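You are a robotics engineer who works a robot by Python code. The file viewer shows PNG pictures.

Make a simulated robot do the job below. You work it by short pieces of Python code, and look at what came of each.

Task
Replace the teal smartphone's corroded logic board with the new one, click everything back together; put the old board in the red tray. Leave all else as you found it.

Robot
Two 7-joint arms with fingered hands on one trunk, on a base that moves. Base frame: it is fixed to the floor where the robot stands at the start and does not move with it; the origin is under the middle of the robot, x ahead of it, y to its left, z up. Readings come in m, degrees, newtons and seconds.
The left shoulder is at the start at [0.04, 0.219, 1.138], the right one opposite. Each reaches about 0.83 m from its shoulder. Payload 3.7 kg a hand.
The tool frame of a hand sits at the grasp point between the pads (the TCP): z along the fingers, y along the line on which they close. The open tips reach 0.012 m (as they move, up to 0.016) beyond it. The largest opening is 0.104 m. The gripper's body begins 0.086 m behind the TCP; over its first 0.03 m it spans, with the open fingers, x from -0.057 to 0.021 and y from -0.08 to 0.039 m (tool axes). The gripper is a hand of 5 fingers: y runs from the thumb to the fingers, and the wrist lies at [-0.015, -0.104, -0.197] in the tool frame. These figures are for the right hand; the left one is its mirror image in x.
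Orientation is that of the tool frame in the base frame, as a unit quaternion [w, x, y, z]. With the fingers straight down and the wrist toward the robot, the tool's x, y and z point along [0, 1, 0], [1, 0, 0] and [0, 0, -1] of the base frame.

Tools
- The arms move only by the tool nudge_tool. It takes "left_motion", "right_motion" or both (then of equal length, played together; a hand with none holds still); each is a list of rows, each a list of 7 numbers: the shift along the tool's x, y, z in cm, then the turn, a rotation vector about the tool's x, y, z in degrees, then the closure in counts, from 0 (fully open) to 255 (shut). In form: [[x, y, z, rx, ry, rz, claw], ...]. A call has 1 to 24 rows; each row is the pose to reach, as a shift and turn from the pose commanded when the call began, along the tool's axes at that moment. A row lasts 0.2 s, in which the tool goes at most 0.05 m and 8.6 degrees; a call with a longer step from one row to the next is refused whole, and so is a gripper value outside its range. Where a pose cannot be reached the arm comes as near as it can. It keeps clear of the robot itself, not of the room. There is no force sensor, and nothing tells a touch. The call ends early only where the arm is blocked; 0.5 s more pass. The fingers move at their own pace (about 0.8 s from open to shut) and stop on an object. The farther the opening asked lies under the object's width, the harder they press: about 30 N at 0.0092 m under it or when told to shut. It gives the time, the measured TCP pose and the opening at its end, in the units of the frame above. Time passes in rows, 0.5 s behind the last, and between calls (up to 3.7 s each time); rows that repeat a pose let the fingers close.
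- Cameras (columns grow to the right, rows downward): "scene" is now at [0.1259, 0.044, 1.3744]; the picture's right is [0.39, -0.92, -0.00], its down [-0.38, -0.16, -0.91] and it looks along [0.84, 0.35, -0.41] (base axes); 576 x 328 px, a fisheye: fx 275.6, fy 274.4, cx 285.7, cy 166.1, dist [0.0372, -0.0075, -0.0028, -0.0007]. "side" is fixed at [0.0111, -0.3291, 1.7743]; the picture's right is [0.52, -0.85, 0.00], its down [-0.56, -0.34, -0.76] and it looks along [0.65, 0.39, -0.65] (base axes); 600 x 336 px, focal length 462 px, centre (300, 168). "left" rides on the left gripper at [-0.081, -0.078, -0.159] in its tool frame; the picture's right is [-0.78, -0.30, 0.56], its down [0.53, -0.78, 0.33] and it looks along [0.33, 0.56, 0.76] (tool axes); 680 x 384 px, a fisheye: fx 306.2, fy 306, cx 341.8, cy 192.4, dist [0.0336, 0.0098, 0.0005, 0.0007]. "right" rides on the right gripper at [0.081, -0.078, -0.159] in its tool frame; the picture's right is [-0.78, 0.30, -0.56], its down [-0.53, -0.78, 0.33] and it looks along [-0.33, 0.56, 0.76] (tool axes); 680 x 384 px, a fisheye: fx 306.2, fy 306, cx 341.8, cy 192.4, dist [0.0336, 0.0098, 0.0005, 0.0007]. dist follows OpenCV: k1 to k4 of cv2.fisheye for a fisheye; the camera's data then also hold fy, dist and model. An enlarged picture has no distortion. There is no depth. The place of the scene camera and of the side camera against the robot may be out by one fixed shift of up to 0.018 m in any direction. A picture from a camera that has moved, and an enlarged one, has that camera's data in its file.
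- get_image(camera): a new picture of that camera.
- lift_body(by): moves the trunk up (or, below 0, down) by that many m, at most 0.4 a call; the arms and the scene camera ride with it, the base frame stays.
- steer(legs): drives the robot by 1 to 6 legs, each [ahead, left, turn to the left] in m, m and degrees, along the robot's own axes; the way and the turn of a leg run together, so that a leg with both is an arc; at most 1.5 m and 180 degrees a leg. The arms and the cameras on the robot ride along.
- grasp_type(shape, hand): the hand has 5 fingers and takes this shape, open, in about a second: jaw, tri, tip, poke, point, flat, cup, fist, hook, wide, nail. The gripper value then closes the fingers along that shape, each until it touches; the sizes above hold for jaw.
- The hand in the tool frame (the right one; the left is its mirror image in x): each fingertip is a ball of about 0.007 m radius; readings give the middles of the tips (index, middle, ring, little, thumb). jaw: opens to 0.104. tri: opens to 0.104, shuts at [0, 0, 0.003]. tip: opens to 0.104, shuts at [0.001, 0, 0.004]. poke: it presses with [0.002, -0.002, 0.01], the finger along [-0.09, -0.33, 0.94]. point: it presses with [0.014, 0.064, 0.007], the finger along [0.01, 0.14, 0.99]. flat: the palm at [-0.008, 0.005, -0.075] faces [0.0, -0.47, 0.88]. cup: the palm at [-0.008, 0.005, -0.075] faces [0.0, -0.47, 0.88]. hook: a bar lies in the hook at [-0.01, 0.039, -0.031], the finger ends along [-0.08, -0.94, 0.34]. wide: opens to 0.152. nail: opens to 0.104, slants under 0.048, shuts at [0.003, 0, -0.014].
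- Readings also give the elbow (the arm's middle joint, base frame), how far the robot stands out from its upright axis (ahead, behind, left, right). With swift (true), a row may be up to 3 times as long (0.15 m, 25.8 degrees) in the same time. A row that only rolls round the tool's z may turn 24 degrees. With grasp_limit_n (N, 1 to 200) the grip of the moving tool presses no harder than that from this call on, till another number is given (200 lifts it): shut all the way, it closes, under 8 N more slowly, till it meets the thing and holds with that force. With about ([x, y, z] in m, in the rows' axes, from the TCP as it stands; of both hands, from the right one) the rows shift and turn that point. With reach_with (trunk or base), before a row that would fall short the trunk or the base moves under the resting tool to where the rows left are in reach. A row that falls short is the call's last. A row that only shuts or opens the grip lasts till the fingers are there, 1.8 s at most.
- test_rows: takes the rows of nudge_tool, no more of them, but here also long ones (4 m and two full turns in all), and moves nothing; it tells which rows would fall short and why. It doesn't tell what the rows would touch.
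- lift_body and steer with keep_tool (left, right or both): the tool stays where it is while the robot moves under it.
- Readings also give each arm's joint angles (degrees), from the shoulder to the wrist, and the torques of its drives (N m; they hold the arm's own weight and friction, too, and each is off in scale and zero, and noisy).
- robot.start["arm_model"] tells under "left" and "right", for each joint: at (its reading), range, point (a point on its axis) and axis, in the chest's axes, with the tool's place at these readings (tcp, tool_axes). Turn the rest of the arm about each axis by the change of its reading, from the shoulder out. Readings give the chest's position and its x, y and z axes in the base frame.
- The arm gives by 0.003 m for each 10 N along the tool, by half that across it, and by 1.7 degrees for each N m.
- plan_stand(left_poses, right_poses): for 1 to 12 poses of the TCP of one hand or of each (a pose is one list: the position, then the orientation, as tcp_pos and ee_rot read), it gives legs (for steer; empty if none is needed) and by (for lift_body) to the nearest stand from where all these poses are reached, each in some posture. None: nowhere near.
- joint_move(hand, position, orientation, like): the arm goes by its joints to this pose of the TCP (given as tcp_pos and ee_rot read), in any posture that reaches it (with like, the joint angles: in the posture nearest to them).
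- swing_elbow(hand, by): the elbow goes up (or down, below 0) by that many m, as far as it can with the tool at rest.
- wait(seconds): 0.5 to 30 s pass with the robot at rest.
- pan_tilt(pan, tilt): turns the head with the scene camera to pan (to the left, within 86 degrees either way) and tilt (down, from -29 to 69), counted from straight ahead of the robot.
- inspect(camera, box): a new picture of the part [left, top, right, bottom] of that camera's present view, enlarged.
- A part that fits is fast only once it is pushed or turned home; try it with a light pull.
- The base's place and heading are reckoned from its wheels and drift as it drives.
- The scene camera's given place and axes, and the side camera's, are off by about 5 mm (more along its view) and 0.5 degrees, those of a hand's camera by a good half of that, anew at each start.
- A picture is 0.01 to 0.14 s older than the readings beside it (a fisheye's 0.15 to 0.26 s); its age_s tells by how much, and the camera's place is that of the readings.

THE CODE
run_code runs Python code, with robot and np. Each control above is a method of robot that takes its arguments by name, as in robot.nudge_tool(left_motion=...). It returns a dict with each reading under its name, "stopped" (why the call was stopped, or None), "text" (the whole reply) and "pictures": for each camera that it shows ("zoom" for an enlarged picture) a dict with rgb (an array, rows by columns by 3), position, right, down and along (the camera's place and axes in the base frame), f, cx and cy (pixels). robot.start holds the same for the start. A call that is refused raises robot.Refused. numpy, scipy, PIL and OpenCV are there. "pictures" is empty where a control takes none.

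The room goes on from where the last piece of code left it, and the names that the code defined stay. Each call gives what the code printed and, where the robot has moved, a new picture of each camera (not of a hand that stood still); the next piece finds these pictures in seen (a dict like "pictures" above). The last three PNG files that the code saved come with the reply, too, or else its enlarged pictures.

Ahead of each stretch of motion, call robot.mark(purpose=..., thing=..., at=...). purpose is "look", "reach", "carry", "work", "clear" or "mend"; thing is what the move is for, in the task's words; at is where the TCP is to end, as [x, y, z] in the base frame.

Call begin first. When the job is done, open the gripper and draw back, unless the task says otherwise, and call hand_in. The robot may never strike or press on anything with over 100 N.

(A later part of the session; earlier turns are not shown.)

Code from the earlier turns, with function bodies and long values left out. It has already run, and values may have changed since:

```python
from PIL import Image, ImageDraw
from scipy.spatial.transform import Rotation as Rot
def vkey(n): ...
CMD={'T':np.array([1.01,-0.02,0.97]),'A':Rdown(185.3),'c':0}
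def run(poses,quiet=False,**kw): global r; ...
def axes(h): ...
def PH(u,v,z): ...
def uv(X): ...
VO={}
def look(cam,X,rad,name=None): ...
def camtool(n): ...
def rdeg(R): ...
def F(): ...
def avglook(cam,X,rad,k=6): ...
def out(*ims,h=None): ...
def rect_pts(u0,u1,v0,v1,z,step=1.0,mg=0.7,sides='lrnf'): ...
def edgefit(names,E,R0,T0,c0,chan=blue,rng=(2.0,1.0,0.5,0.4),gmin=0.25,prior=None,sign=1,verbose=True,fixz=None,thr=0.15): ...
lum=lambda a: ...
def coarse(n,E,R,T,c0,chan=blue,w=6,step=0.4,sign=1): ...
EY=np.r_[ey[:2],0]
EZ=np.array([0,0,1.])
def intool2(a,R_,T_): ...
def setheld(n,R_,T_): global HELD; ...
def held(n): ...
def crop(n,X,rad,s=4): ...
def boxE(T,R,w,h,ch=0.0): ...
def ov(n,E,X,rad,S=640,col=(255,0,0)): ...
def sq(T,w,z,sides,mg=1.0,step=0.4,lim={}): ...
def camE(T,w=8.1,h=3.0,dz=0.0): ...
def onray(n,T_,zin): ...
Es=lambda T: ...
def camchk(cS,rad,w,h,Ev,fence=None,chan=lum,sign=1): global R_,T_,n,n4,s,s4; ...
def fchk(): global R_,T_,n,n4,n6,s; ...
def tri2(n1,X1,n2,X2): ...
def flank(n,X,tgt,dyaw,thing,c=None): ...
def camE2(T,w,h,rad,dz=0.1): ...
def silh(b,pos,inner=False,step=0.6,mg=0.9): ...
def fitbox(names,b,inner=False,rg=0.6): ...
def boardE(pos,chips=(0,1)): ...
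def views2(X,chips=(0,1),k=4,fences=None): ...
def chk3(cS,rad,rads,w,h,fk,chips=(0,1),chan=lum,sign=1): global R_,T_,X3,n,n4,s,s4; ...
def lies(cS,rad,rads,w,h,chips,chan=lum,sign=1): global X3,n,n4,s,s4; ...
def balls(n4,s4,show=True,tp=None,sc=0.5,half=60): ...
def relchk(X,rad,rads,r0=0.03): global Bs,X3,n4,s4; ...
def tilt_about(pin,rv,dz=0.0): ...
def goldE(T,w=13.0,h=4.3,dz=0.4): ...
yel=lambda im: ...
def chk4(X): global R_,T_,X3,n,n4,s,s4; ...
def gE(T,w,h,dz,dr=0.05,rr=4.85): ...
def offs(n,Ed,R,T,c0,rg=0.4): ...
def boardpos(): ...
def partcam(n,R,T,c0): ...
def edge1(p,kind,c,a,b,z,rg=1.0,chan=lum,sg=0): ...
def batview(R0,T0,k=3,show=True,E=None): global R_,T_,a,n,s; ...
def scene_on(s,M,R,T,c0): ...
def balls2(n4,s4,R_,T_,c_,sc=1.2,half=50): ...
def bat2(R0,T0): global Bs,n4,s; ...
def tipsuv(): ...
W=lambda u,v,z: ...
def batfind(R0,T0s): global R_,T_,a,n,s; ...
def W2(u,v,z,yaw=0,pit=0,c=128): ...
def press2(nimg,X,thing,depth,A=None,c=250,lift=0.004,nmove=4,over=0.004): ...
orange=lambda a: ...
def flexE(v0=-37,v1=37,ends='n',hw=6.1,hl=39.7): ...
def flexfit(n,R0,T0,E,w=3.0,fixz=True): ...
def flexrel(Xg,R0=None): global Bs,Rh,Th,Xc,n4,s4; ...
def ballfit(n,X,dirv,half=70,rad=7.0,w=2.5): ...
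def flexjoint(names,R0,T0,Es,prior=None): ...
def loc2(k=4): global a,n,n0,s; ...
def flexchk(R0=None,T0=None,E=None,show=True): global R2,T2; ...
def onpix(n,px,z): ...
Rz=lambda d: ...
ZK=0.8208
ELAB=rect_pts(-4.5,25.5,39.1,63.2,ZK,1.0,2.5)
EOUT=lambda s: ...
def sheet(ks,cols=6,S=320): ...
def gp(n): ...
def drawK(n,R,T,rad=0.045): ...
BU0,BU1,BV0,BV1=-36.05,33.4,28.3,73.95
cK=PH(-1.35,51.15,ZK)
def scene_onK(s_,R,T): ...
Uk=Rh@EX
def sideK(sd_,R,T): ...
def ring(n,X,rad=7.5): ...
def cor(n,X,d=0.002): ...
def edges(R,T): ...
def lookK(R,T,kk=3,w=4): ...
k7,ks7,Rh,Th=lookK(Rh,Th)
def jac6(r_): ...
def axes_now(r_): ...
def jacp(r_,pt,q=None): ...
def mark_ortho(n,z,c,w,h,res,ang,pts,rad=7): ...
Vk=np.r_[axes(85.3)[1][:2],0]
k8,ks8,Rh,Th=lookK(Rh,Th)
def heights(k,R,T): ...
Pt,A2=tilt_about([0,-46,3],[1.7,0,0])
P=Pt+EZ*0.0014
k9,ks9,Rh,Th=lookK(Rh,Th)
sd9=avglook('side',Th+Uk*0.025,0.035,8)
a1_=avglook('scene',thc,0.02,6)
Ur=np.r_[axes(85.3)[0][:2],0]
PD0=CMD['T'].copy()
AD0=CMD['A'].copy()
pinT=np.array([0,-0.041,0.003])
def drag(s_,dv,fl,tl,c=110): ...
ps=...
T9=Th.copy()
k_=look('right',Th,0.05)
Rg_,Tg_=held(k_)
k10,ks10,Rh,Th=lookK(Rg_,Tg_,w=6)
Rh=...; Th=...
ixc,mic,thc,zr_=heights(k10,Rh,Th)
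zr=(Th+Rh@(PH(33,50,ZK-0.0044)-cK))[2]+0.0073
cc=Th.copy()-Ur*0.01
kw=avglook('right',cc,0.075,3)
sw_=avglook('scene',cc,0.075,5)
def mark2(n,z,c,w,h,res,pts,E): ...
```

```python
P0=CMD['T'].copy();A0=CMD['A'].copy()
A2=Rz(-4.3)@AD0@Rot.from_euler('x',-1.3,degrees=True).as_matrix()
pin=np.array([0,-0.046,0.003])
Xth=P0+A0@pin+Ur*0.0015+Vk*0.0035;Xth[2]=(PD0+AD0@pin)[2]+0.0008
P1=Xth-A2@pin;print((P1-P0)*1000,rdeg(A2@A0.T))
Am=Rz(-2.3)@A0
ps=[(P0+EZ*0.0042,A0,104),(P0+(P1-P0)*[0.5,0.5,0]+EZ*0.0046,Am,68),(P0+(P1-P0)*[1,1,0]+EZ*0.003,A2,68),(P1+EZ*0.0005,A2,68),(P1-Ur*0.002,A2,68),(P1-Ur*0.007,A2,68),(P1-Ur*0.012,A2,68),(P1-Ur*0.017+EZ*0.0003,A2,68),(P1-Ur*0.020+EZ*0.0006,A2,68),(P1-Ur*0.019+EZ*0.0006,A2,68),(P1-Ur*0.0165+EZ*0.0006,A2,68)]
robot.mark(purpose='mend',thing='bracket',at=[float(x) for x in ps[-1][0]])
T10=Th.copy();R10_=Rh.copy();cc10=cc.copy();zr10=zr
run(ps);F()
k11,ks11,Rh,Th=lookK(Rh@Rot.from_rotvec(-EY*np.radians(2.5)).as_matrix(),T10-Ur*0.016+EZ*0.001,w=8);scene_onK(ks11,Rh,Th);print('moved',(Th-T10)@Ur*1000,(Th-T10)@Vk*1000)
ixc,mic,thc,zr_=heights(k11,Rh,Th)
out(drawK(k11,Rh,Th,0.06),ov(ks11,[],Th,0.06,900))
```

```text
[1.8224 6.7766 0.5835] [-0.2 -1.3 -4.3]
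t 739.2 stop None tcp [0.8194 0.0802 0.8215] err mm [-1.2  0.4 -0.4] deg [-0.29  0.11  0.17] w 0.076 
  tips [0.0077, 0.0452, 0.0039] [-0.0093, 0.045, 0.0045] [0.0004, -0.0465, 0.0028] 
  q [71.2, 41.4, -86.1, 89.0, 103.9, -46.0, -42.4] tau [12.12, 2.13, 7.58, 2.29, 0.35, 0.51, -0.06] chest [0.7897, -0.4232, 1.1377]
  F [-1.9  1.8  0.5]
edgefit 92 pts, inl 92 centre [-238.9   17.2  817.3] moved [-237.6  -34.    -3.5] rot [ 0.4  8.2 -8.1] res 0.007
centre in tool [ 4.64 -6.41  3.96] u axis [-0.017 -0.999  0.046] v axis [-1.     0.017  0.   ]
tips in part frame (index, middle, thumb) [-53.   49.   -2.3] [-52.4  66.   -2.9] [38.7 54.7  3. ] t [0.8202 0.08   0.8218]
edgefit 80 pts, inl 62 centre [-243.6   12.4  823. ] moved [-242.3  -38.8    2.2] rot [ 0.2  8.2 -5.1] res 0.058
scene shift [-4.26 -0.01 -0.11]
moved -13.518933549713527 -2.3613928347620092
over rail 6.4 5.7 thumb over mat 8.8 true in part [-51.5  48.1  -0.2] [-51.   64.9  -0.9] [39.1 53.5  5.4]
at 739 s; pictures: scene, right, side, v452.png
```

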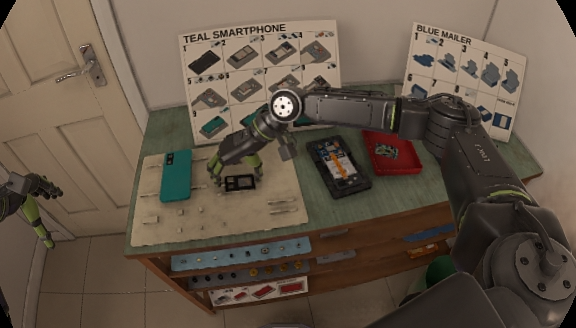

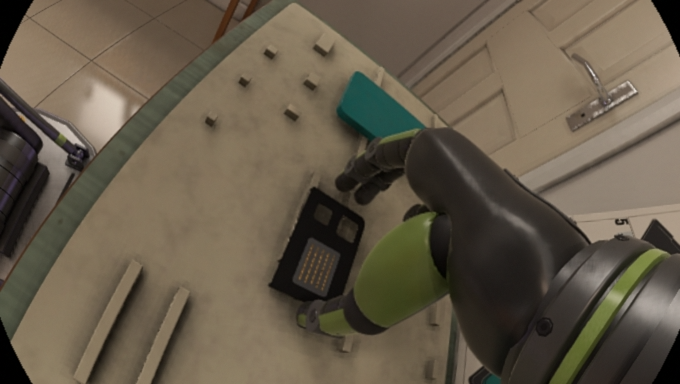

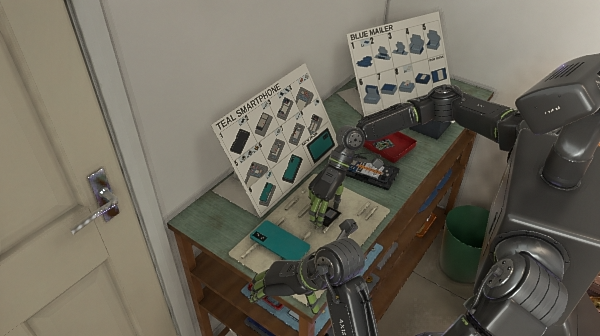

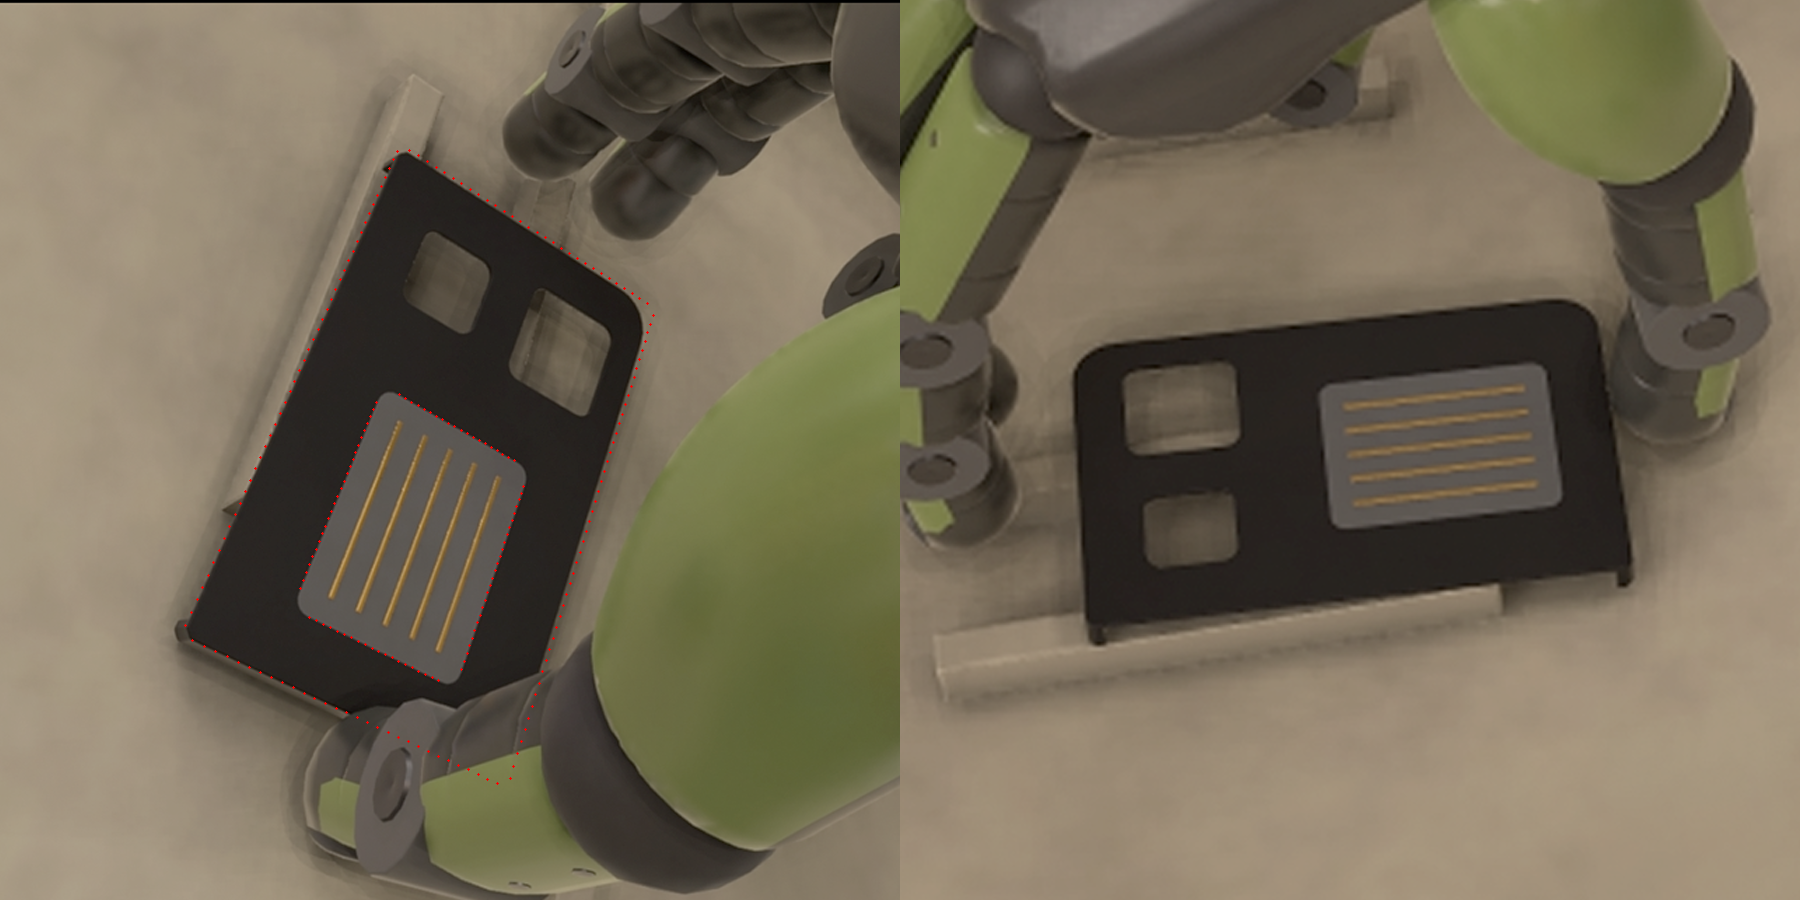

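```python
P0=CMD['T'].copy();A0=CMD['A'].copy();pin=np.array([0,-0.046,0.003])
A2=Rz(1.0)@A0@Rot.from_euler('x',1.2,degrees=True).as_matrix()
P1=P0+A0@pin-A2@pin+Ur*0.0046-Vk*0.0006-EZ*0.0009
ps=[(P0+Ur*0.002,A0,68),(P0+Ur*0.0046,A0,68),(P0+(P1-P0)*[1,1,0.5],A2,68),(P1,A2,68)]
robot.mark(purpose='reach',thing='bracket',at=[float(x) for x in P1])
run(ps);F()
k12,ks12,Rh,Th=lookK(Rh@Rot.from_rotvec(-EY*np.radians(4.2)).as_matrix(),Th-EZ*0.001,w=5);scene_onK(ks12,Rh,Th);print('moved',(Th-T10)@Ur*1000,(Th-T10)@Vk*1000)
ixc,mic,thc,zr=heights(k12,Rh,Th)
cc=Th.copy()-Ur*0.005
kw=avglook('right',cc,0.075,3);sw_=avglook('scene',cc,0.075,5)
out(mark2(kw,zr,cc,0.13,0.08,0.00014,[ixc,mic,thc],edges(Rh,Th)),mark2(sw_,zr,cc,0.13,0.08,0.00014,[ixc,mic,thc],edges(Rh,Th)))
```

```text
t 740.3 stop None tcp [0.8228 0.0777 0.821 ] err mm [-2.1 -0.3  0.9] deg [-0.04  0.33 -0.36] w 0.076 
  tips [0.0077, 0.0452, 0.0039] [-0.0093, 0.045, 0.0045] [0.0004, -0.0465, 0.0028] 
  q [71.6, 41.5, -86.4, 89.4, 103.1, -46.8, -42.2] tau [12.03, 2.56, 7.16, 2.44, 0.19, 0.69, 0.03] chest [0.7894, -0.4232, 1.1377]
  F [-2.7  2.6 -0.7]
edgefit 92 pts, inl 92 centre [-241.7   18.4  815.9] moved [-240.4  -32.8   -4.9] rot [ 0.2  4.3 -8.1] res 0.006
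centre in tool [3.61 0.25 5.52] u axis [-0.007 -1.    -0.002] v axis [-1.     0.007  0.003]
tips in part frame (index, middle, thumb) [-46.3  47.4   1.7] [-46.   64.4   1.2] [45.4 54.   2.6] t [0.8238 0.0793 0.8214]
edgefit 92 pts, inl 92 centre [-243.8   15.5  819. ] moved [-242.5  -35.7   -1.8] rot [ 0.2  4.3 -8.1] res 0.038
scene shift [-1.78 -0.35 -0.31]
moved -16.53113456963188 -1.603240445651241
over rail 8.8 8.1 thumb over mat 8.4 true in part [-44.8  46.5   3.7] [-44.5  63.3   3.1] [45.9 52.8  5. ]
at 740 s; pictures: scene, right, side, v453.png
```

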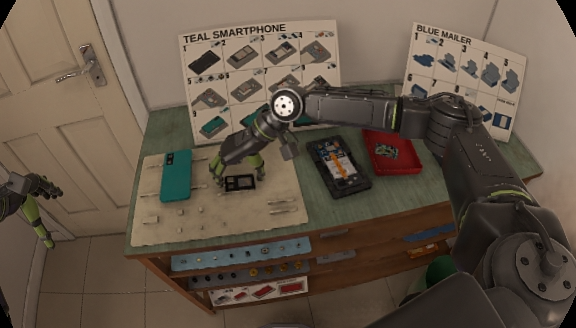

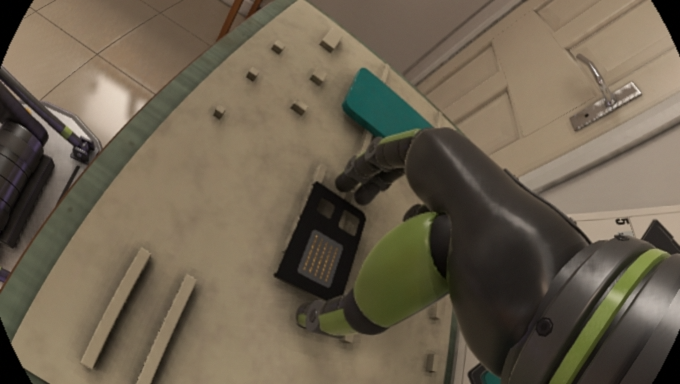

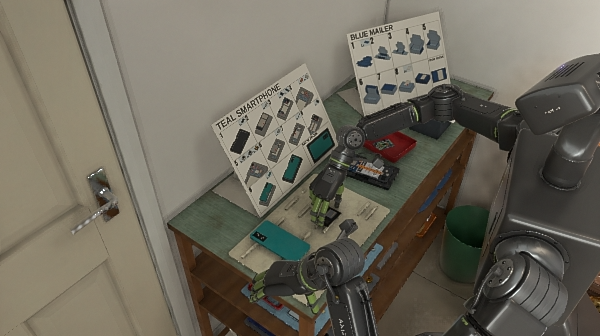

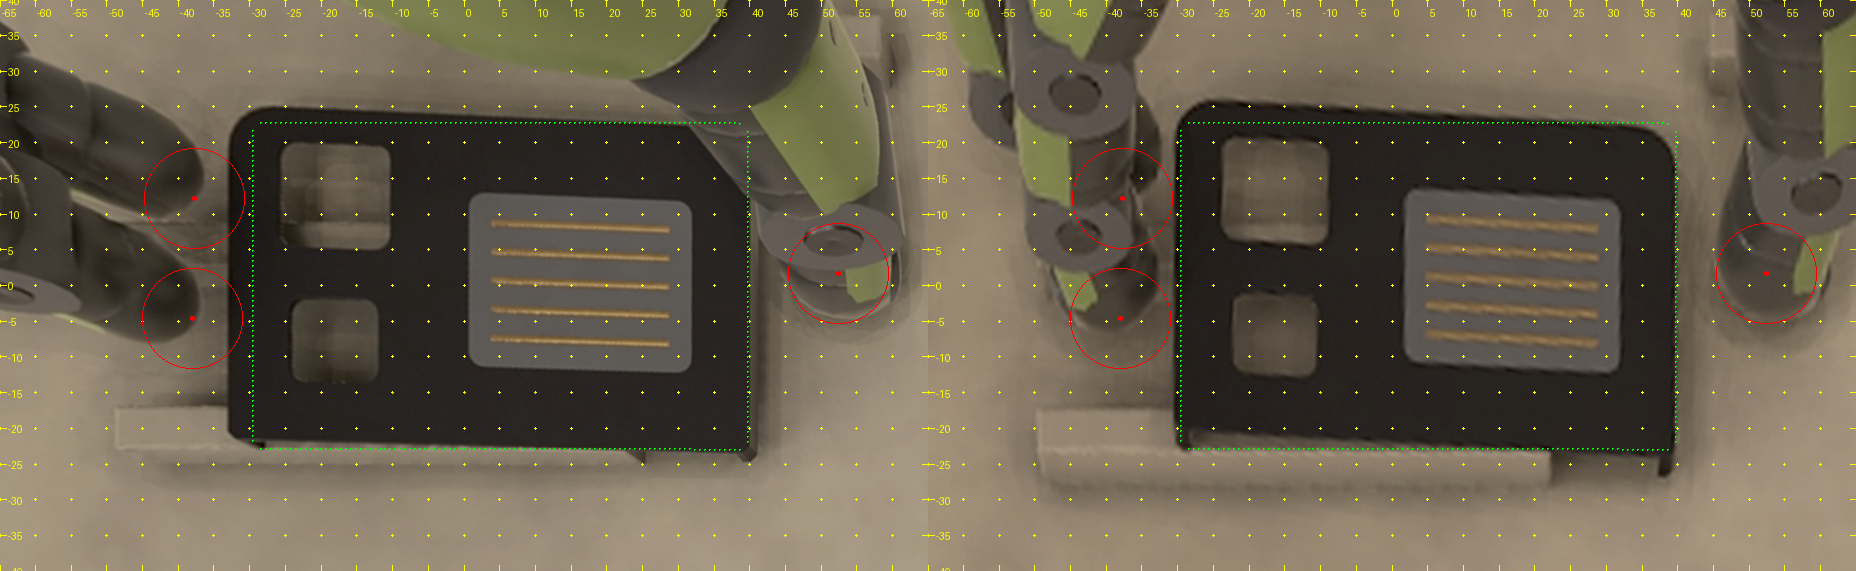

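```python
P0=CMD['T'].copy();A0=CMD['A'].copy()
P1=P0+Vk*0.0021-Ur*0.0015-EZ*0.0026
ps=[(P0+(P1-P0)*[1,1,0.3],A0,68),(P1,A0,68),(P1,A0,80),(P1,A0,95),(P1,A0,112),(P1,A0,125),(P1,A0,125)]
robot.mark(purpose='reach',thing='bracket',at=[float(x) for x in P1])
run(ps,grasp_limit_n=4);F()
k13,ks13,Rh,Th=lookK(Rh,Th,w=4);scene_onK(ks13,Rh,Th)
ixc,mic,thc,zr=heights(k13,Rh,Th)
sd13=avglook('side',Th+Ur*0.025,0.035,8);a1_=avglook('scene',thc,0.02,6)
try: sideK(sd13,Rh,Th)
except Exception as e: print(e)
out(ov(sd13,ring(sd13,thc)+edges(Rh,Th),thc,0.018,640),ov(a1_,ring(a1_,thc)+edges(Rh,Th),thc,0.018,640),drawK(k13,Rh,Th,0.055),h=640)
```

```text
t 742.2 stop None tcp [0.8209 0.0805 0.8189] err mm [-2.7  0.3  1.4] deg [-0.04  0.    0.05] w 0.0634 
  tips [0.0094, 0.0388, 0.0046] [-0.0093, 0.0386, 0.0033] [-0.0008, -0.0407, 0.003] 
  q [71.5, 40.9, -86.3, 88.3, 103.4, -47.3, -43.0] tau [10.95, 1.87, 6.45, 2.04, 0.24, 0.64, -0.06] chest [0.7898, -0.4236, 1.1377]
  F [-3.8  2.6 -3. ]
edgefit 92 pts, inl 92 centre [-240.8   18.2  816.6] moved [-239.5  -33.    -4.2] rot [ 0.2  4.7 -8.3] res 0.005
centre in tool [ 5.14 -2.6   3.14] u axis [ 0.004 -1.     0.007] v axis [-1.    -0.004  0.001]
tips in part frame (index, middle, thumb) [-42.7  46.7  -1.7] [-42.6  65.4  -0.4] [36.7 57.2  0.4] t [0.8218 0.0809 0.8199]
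edgefit 92 pts, inl 92 centre [-241.4   15.3  818.6] moved [-240.1  -35.9   -2.2] rot [ 0.2  4.7 -8.3] res 0.038
scene shift [-0.41 -0.83 -0.65]
over rail 5.2 6.4 thumb over mat 6.8 true in part [-41.2  45.9   0.3] [-41.2  64.3   1.6] [37.3 56.1  2.8]
edgefit 31 pts, inl 31 centre [-242.4   16.6  816.6] moved [-241.1  -34.6   -4.2] rot [ 0.1  4.7 -7.9] res 0.015
at 742 s; pictures: scene, right, side, v454.png
```

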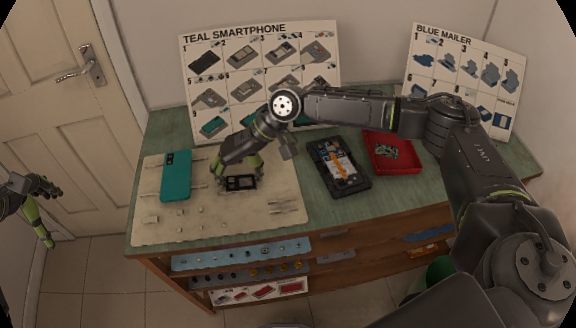

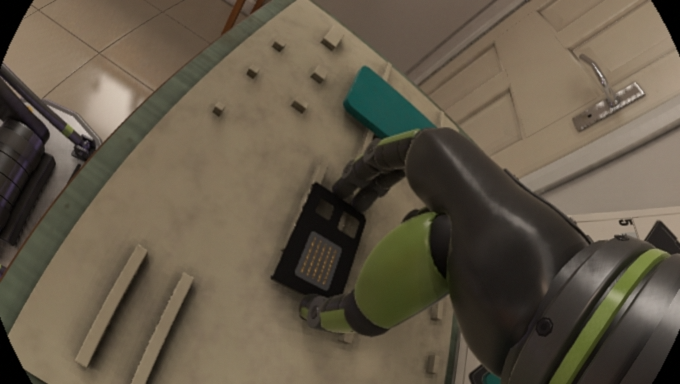

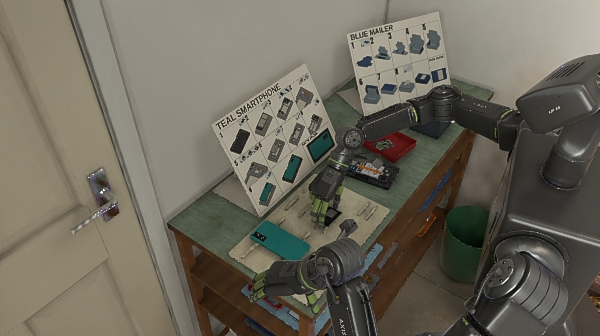

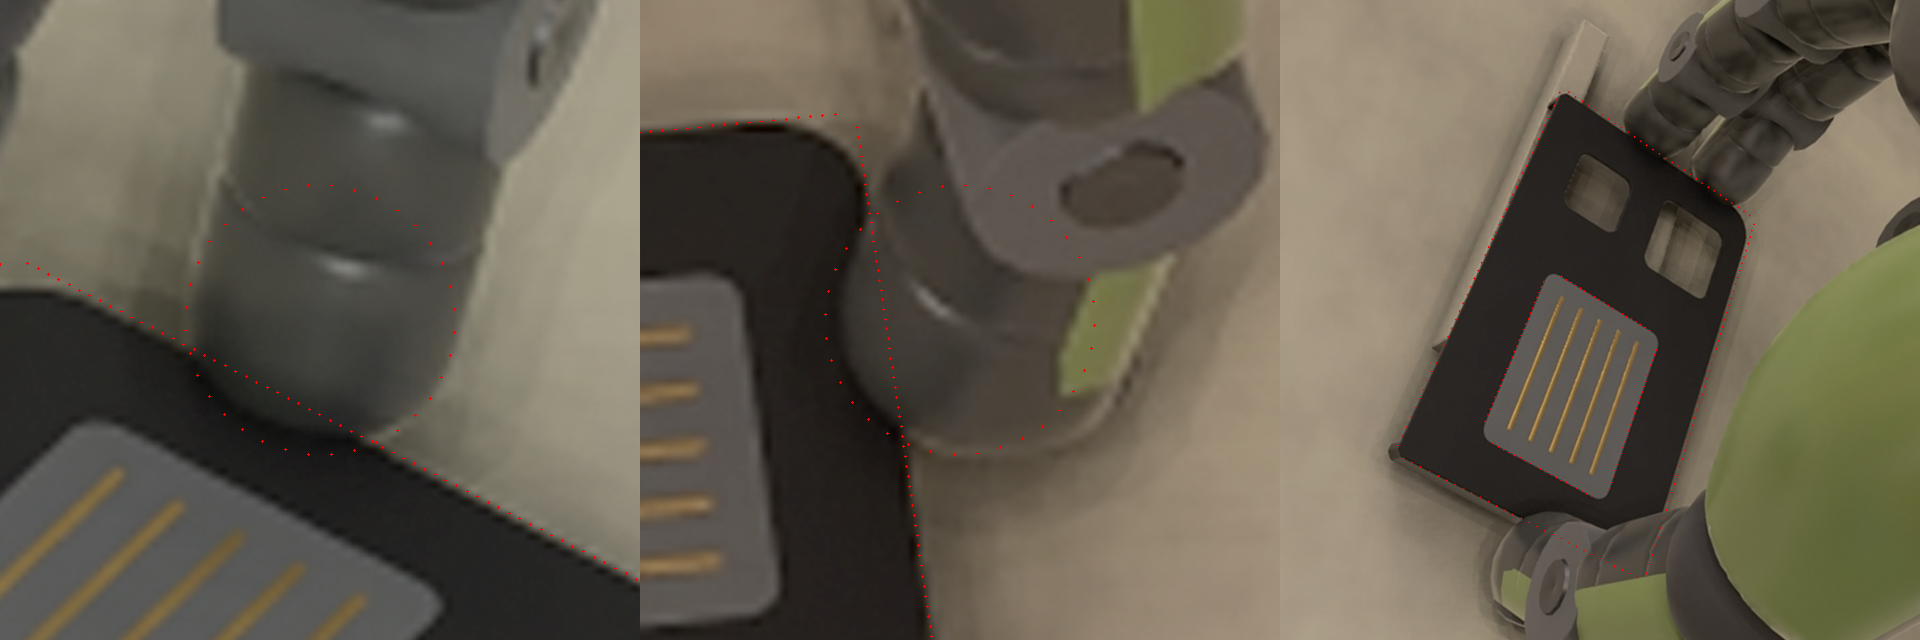

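```python
setheld(k13,Rh,Th);P0=CMD['T'].copy();A0=CMD['A'].copy()
robot.mark(purpose='carry',thing='bracket',at=[float(x) for x in P0+EZ*0.013])
run([(P0+EZ*z,A0,125) for z in(0.0015,0.004,0.008,0.0115,0.013)]);F()
k_=look('right',Th,0.05);Rg_,Tg_=held(k_)
k14,ks14,Rh,Th=lookK(Rg_,Tg_,w=5)
out(drawK(k14,Rh,Th,0.06),ov(ks14,[],Th,0.06,900))
```

```text
t 743.7 stop None tcp [0.8215 0.0811 0.8317] err mm [-2.1  0.9  1.2] deg [-0.1   0.25  0.22] w 0.0522 
  tips [0.0087, 0.0332, 0.0038] [-0.0089, 0.0333, 0.0043] [-0.0001, -0.0338, 0.003] 
  q [72.4, 41.4, -85.7, 89.2, 103.6, -48.3, -42.2] tau [12.74, 2.23, 7.41, 2.23, 0.34, 0.48, 0.0] chest [0.7894, -0.4232, 1.1377]
  F [-1.4  1.6  1. ]
edgefit: too few 0
edgefit: too few 0
centre in tool [  65.6   -51.35 -156.18] u axis [ 0.004 -1.     0.007] v axis [-1.    -0.004  0.001]
tips in part frame (index, middle, thumb) [ -85.   107.9 -160.5] [ -85.2  125.5 -161. ] [ -18.1  117.  -159.2] t [0.8214 0.081  0.8306]
at 744 s; pictures: scene, right, side, v455.png
```

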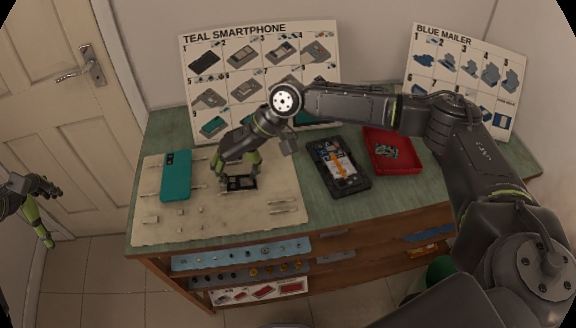

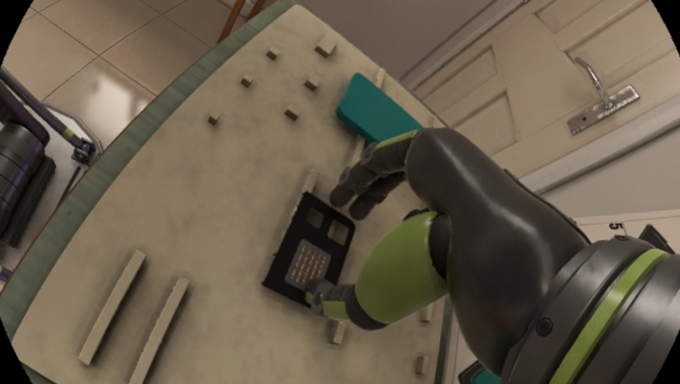

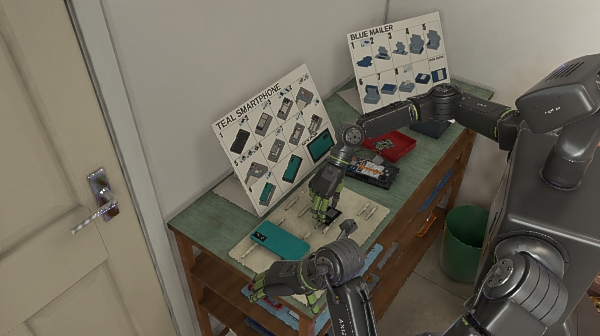

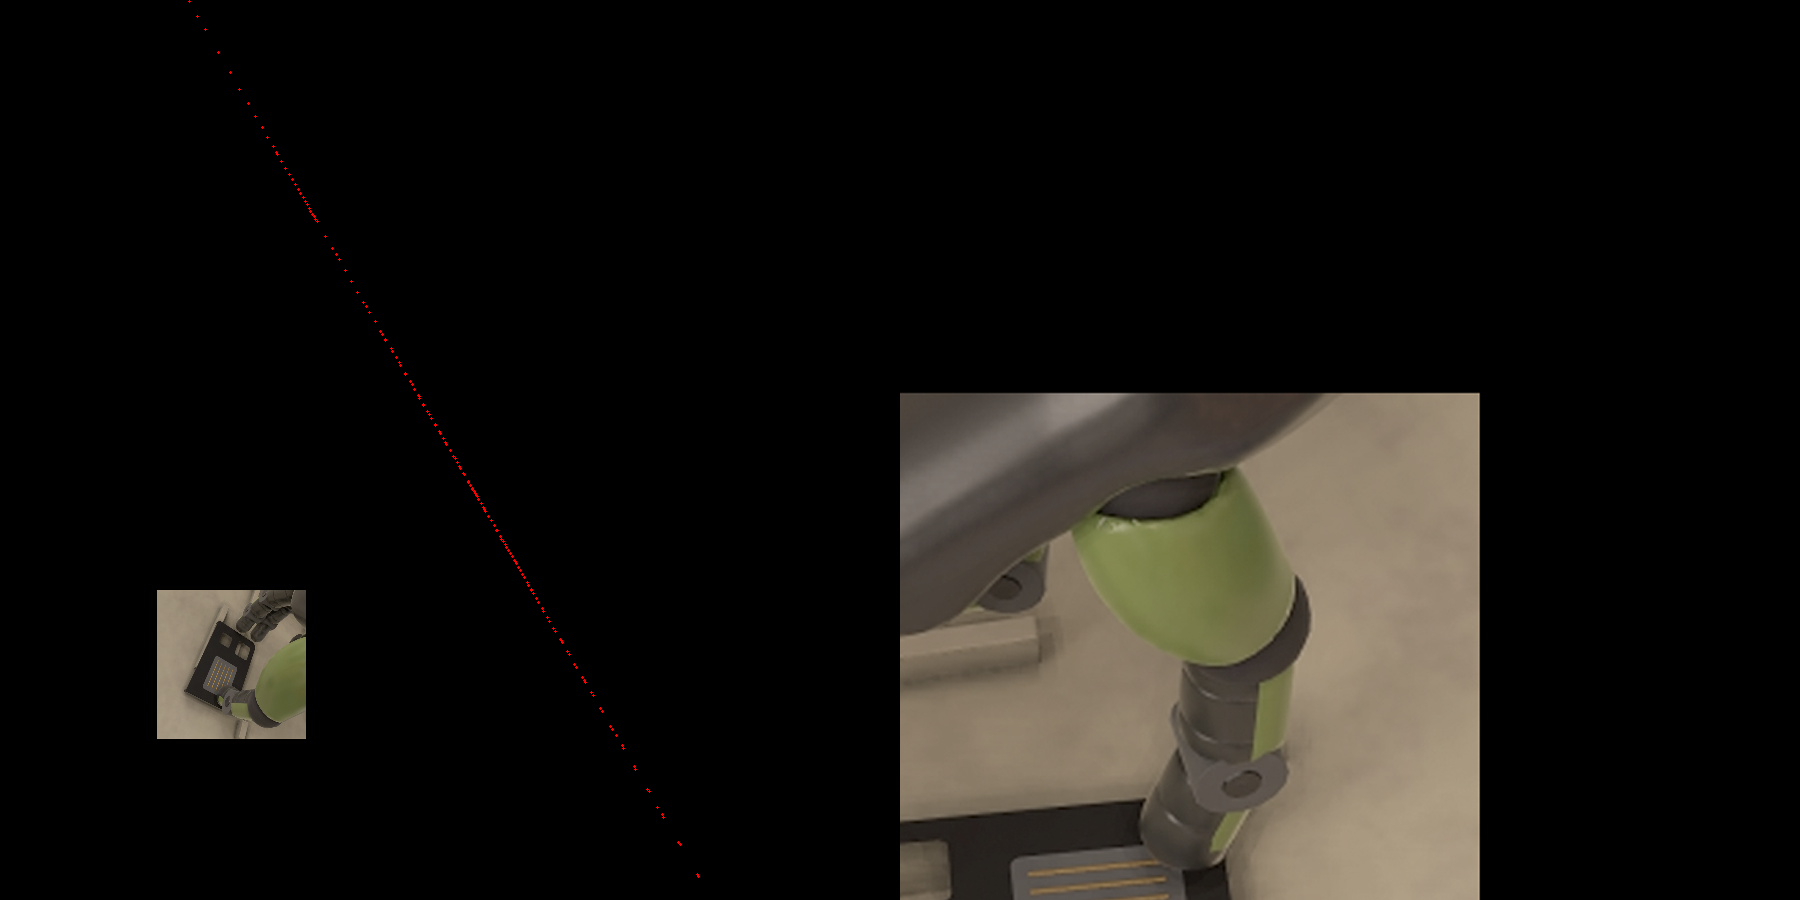

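```python
R13,T13=edgefit([k13],ELAB,Rz(-8.2)@Rot.from_rotvec(EY*np.radians(4.6)).as_matrix(),PH(-240.8,18.2,0.8166),cK,lum,(1.0,0.5,0.4),0.1,sign=-1)
k14,ks14,Rh,Th=lookK(R13,T13,w=6);scene_onK(ks14,Rh,Th);print('moved',(Th-T10)@Ur*1000,(Th-T10)@Vk*1000)
ixc,mic,thc,zr=heights(k14,Rh,Th)
cc=Th.copy()-Ur*0.005
kw=avglook('right',cc,0.075,3);sw_=avglook('scene',cc,0.075,5)
out(mark2(kw,zr,cc,0.13,0.08,0.00014,[ixc,mic,thc],edges(Rh,Th)),mark2(sw_,zr,cc,0.13,0.08,0.00014,[ixc,mic,thc],edges(Rh,Th)))
Xr=Th+Rh@(PH(33,29,ZK-0.002)-cK);Xl=Th+Rh@(PH(-35.5,29,ZK-0.002)-cK)
e1=avglook('right',Xr,0.012,4);e2=avglook('right',Xl,0.012,4);e3=avglook('side',Xl,0.01,8);e4=avglook('scene',Xr,0.01,8)
br=lambda n,X:np.clip(ov(n,[],X,0.007,480).astype(float)*1.7,0,255).astype(np.uint8)
out(br(e1,Xr),br(e2,Xl),ov(e3,[],Xl,0.012,480),br(e4,Xr))
```

```text
edgefit 92 pts, inl 92 centre [-240.8   18.2  816.6] moved [-239.5  -33.    -4.2] rot [ 0.2  4.7 -8.3] res 0.005
edgefit 76 pts, inl 74 centre [-238.8   17.6  816.6] moved [-237.5  -33.6   -4.2] rot [ 0.2  4.8 -8.4] res 0.006
centre in tool [ 5.45 -5.93 13.59] u axis [ 0.006 -1.     0.006] v axis [-1.    -0.006  0.001]
tips in part frame (index, middle, thumb) [-40.5  47.7   9.6] [-40.7  65.3   9.1] [26.4 56.9 10.8] t [0.8214 0.081  0.8306]
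edgefit 84 pts, inl 84 centre [-237.8   15.5  818.8] moved [-236.5  -35.7   -2. ] rot [ 0.2  4.8 -8.4] res 0.033
scene shift [ 1.18 -0.21 -0.13]
moved -13.513661375565613 -1.9860659596488794
over rail 16.3 15.7 thumb over mat 17.9 true in part [-39.1  46.8  11.6] [-39.3  64.2  11.1] [27.1 55.7 13.1]
at 744 s; pictures: v456.png, v457.png
```

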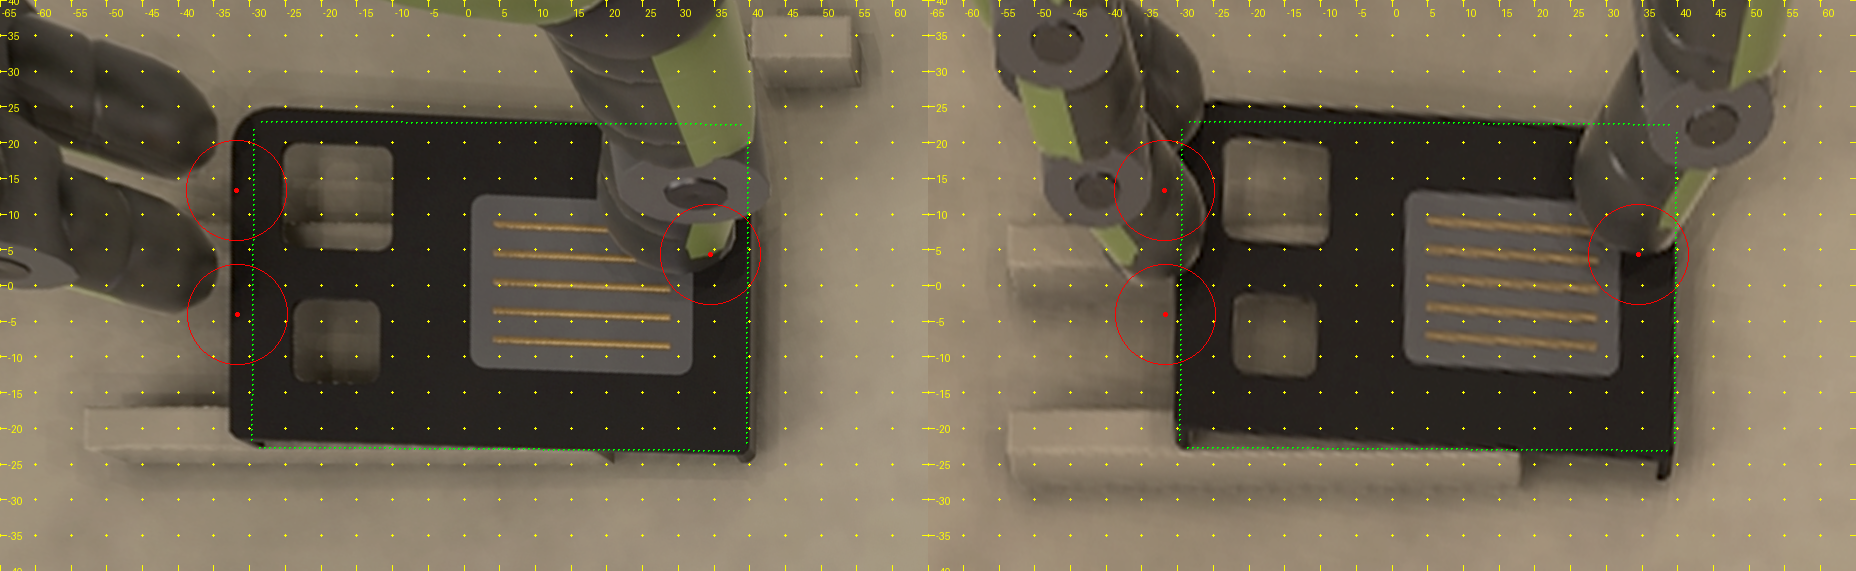

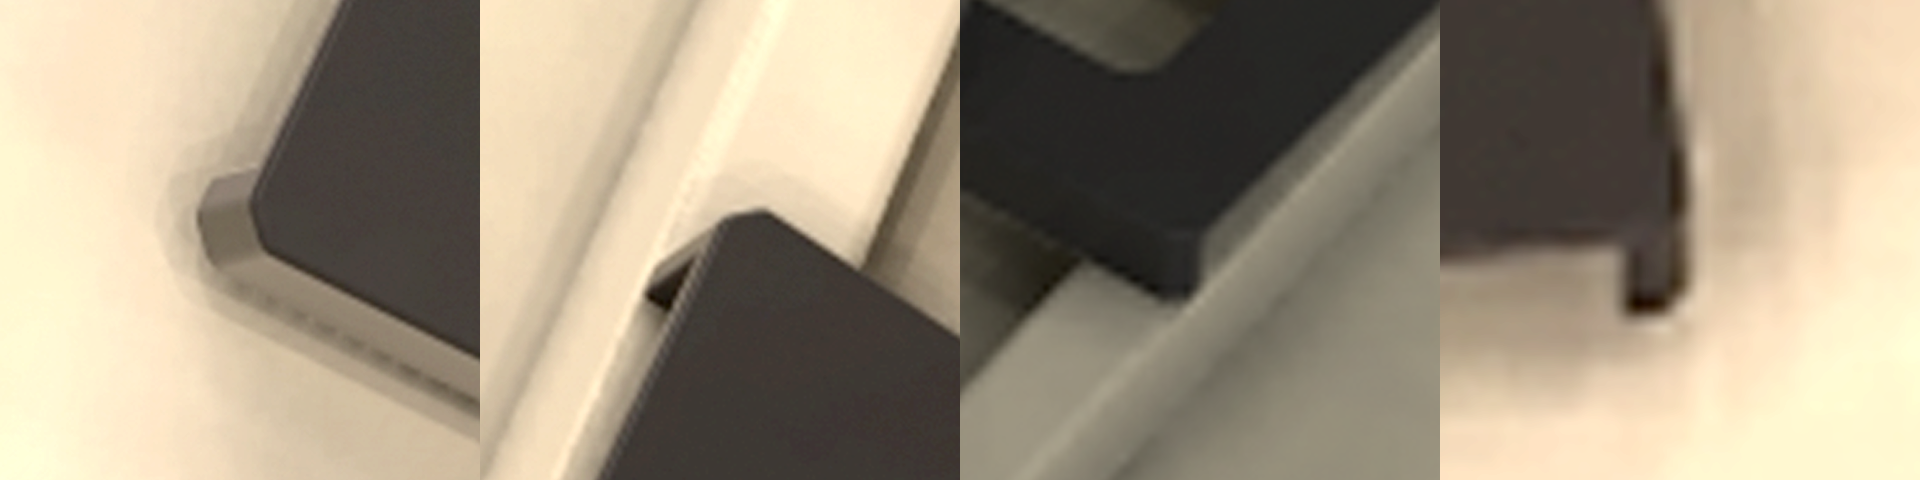

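```python
P0=CMD['T'].copy();A0=CMD['A'].copy();pin=np.array([0,-0.0465,0.003])
A2=A0@Rot.from_euler('x',-1.2,degrees=True).as_matrix()
P1=P0+A0@pin-A2@pin+Ur*0.0033-Vk*0.0024-EZ*0.0085
ps=[(P0+(P1-P0)*[0.5,0.5,0],A2,95),(P0+(P1-P0)*[1,1,0.1],A2,68),(P0+(P1-P0)*[1,1,0.45],A2,68),(P0+(P1-P0)*[1,1,0.85],A2,68),(P1-Ur*0.001,A2,68)]
for s_,z_ in ((5,0.2),(10,0.8),(15,1.4),(19,1.9),(21,2.2),(19.5,2.2),(16.8,2.0)): ps.append((P1-Ur*s_/1000+EZ*z_/1000,A2,68))
robot.mark(purpose='mend',thing='bracket',at=[float(x) for x in ps[-1][0]])
T14=Th.copy()
run(ps);F()
k15,ks15,Rh,Th=lookK(Rh@Rot.from_rotvec(-EY*np.radians(1.4)).as_matrix(),T14-Ur*0.018+EZ*0.0008,w=8);scene_onK(ks15,Rh,Th);print('moved',(Th-T14)@Ur*1000,(Th-T14)@Vk*1000)
ixc,mic,thc,zr=heights(k15,Rh,Th)
cc=Th.copy()-Ur*0.005
kw=avglook('right',cc,0.075,3);sw_=avglook('scene',cc,0.075,5)
out(mark2(kw,zr,cc,0.13,0.08,0.00014,[ixc,mic,thc],edges(Rh,Th)),mark2(sw_,zr,cc,0.13,0.08,0.00014,[ixc,mic,thc],edges(Rh,Th)))
```

```text
t 746.5 stop None tcp [0.8085 0.0788 0.826 ] err mm [-1.6 -0.1  1.1] deg [ 0.07  0.1  -0.04] w 0.0737 
  tips [0.0095, 0.0444, 0.0042] [-0.0089, 0.0455, 0.0039] [-0.0002, -0.046, 0.0031] 
  q [71.9, 39.9, -86.4, 88.9, 103.2, -46.2, -41.8] tau [12.08, 1.77, 7.27, 1.74, 0.31, 0.54, -0.04] chest [0.7891, -0.4225, 1.1383]
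  F [-2.3  2.  -0.3]
edgefit 42 pts, inl 41 centre [-249.9   21.8  814.8] moved [-248.6  -29.4   -6. ] rot [  0.2   3.7 -10.9] res 0.015
centre in tool [ 1.03 -8.46  9.1 ] u axis [ 0.05  -0.998 -0.03 ] v axis [-0.999 -0.05   0.001]
tips in part frame (index, middle, thumb) [-53.6  40.1   6.5] [-55.6  58.4   6.9] [36.2 54.2  4.9] t [0.807  0.0803 0.8247]
edgefit 57 pts, inl 50 centre [-244.9   18.9  817.3] moved [-243.6  -32.3   -3.5] rot [  0.2   3.7 -12. ] res 0.054
scene shift [ 5.23 -0.64 -0.39]
moved -11.562319260863148 2.6374944495487065
over rail 13.9 14.3 thumb over mat 11.3 true in part [-51.9  39.3   8.5] [-53.9  57.4   8.8] [36.9 53.1  7.2]
at 747 s; pictures: scene, right, side, v458.png
```

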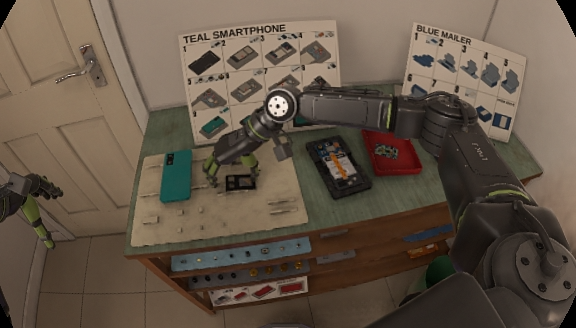

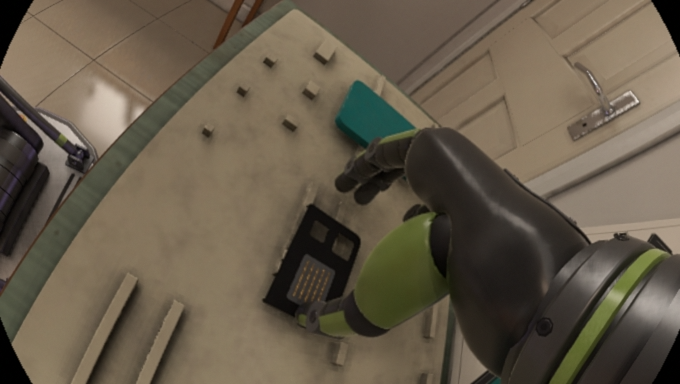

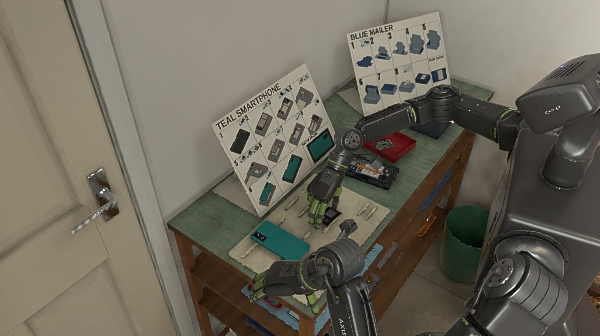

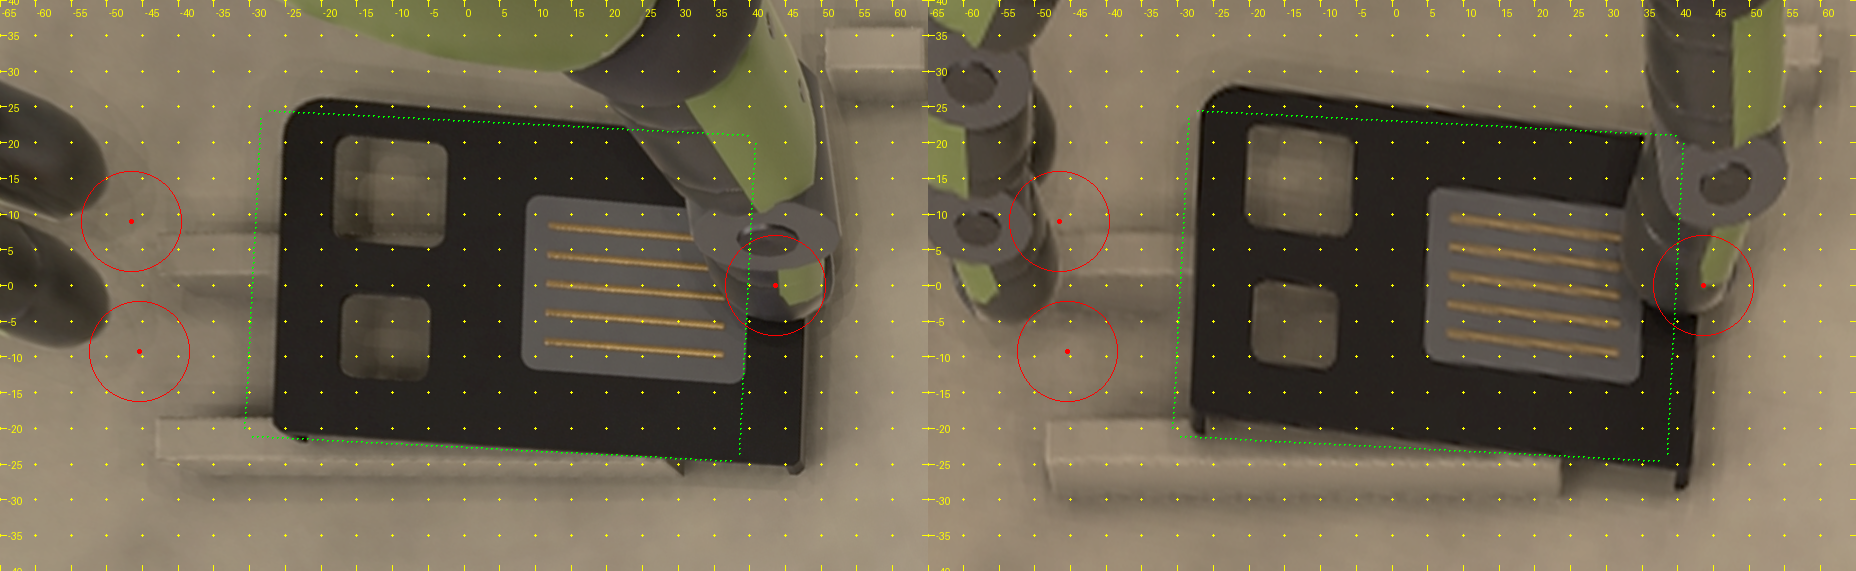

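```python
def fitK(k,R,T,w=6,um=19):
    E=[e for e in ELAB if uv(e[0])[0]<um]+[(x,-n_) for x,n_ in rect_pts(BU0,BU1,BV0,BV1,ZK,1.5,8,'f') if uv(x)[0]<5]+[(x,-n_) for x,n_ in rect_pts(BU0,BU1,BV0,BV1,ZK,1.0,2,'r') if uv(x)[1]<41]
    T=coarse(k,E,R,T,cK,lum,w,0.4,-1)
    R,T=edgefit([k],E,R,T,cK,lum,(1.6,1.0),0.1,sign=-1,prior=0.05,verbose=False)
    return edgefit([k],E,R,T,cK,lum,(0.8,0.5,0.4),0.1,sign=-1,prior=1.0)
Rh,Th=fitK(k15,Rh,T14-Ur*0.004+Vk*0.002);intool2(k15,Rh,Th)
VO.pop(vkey(ks15),None);scene_onK(ks15,Rh,Th);print('moved',(Th-T14)@Ur*1000,(Th-T14)@Vk*1000)
ixc,mic,thc,zr=heights(k15,Rh,Th);t,A=camtool(k15);print('t',t,'cmd',CMD['T'],'thumb z',thc[2],'tool tilt',np.degrees(np.arcsin(A[2,1])))
cc=Th.copy()-Ur*0.005
out(mark2(kw,zr,cc,0.13,0.08,0.00014,[ixc,mic,thc],edges(Rh,Th)),mark2(sw_,zr,cc,0.13,0.08,0.00014,[ixc,mic,thc],edges(Rh,Th)))
for k in (k7,k8,k9,k12,k13): 
    t_,A_=camtool(k);print(k,t_,np.round(np.degrees(np.arcsin(A_[2,1])),2))
```

```text
edgefit 93 pts, inl 93 centre [-242.2   20.   815.1] moved [-240.9  -31.2   -5.7] rot [ 0.   6.  -9.8] res 0.007
centre in tool [  1.78 -16.26   8.1 ] u axis [ 0.03 -1.    0.01] v axis [-1.    -0.03   0.008]
edgefit 81 pts, inl 80 centre [-242.    16.1  819.8] moved [-240.7  -35.1   -1. ] rot [  0.   6. -10.] res 0.046
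scene shift [ 0.62 -0.16 -0.11]
moved -3.7094356399386355 1.873436021467732
over rail 12.3 12.7 thumb over mat 12.4 true in part [-60.2  40.8   5.3] [-61.9  58.9   5.6] [28.8 52.8  7.7]
t [0.807  0.0803 0.8247] cmd [0.8101 0.0789 0.8249] thumb z 0.819557969585453 tool tilt 5.465603051154676
z3440 [0.855  0.0755 0.8205] 5.32
z3484 [0.8569 0.0815 0.8217] 5.82
z3494 [0.8561 0.0824 0.8186] 4.13
z3548 [0.8238 0.0793 0.8214] 4.4
z3566 [0.8218 0.0809 0.8199] 4.3
at 747 s; pictures: v459.png
```

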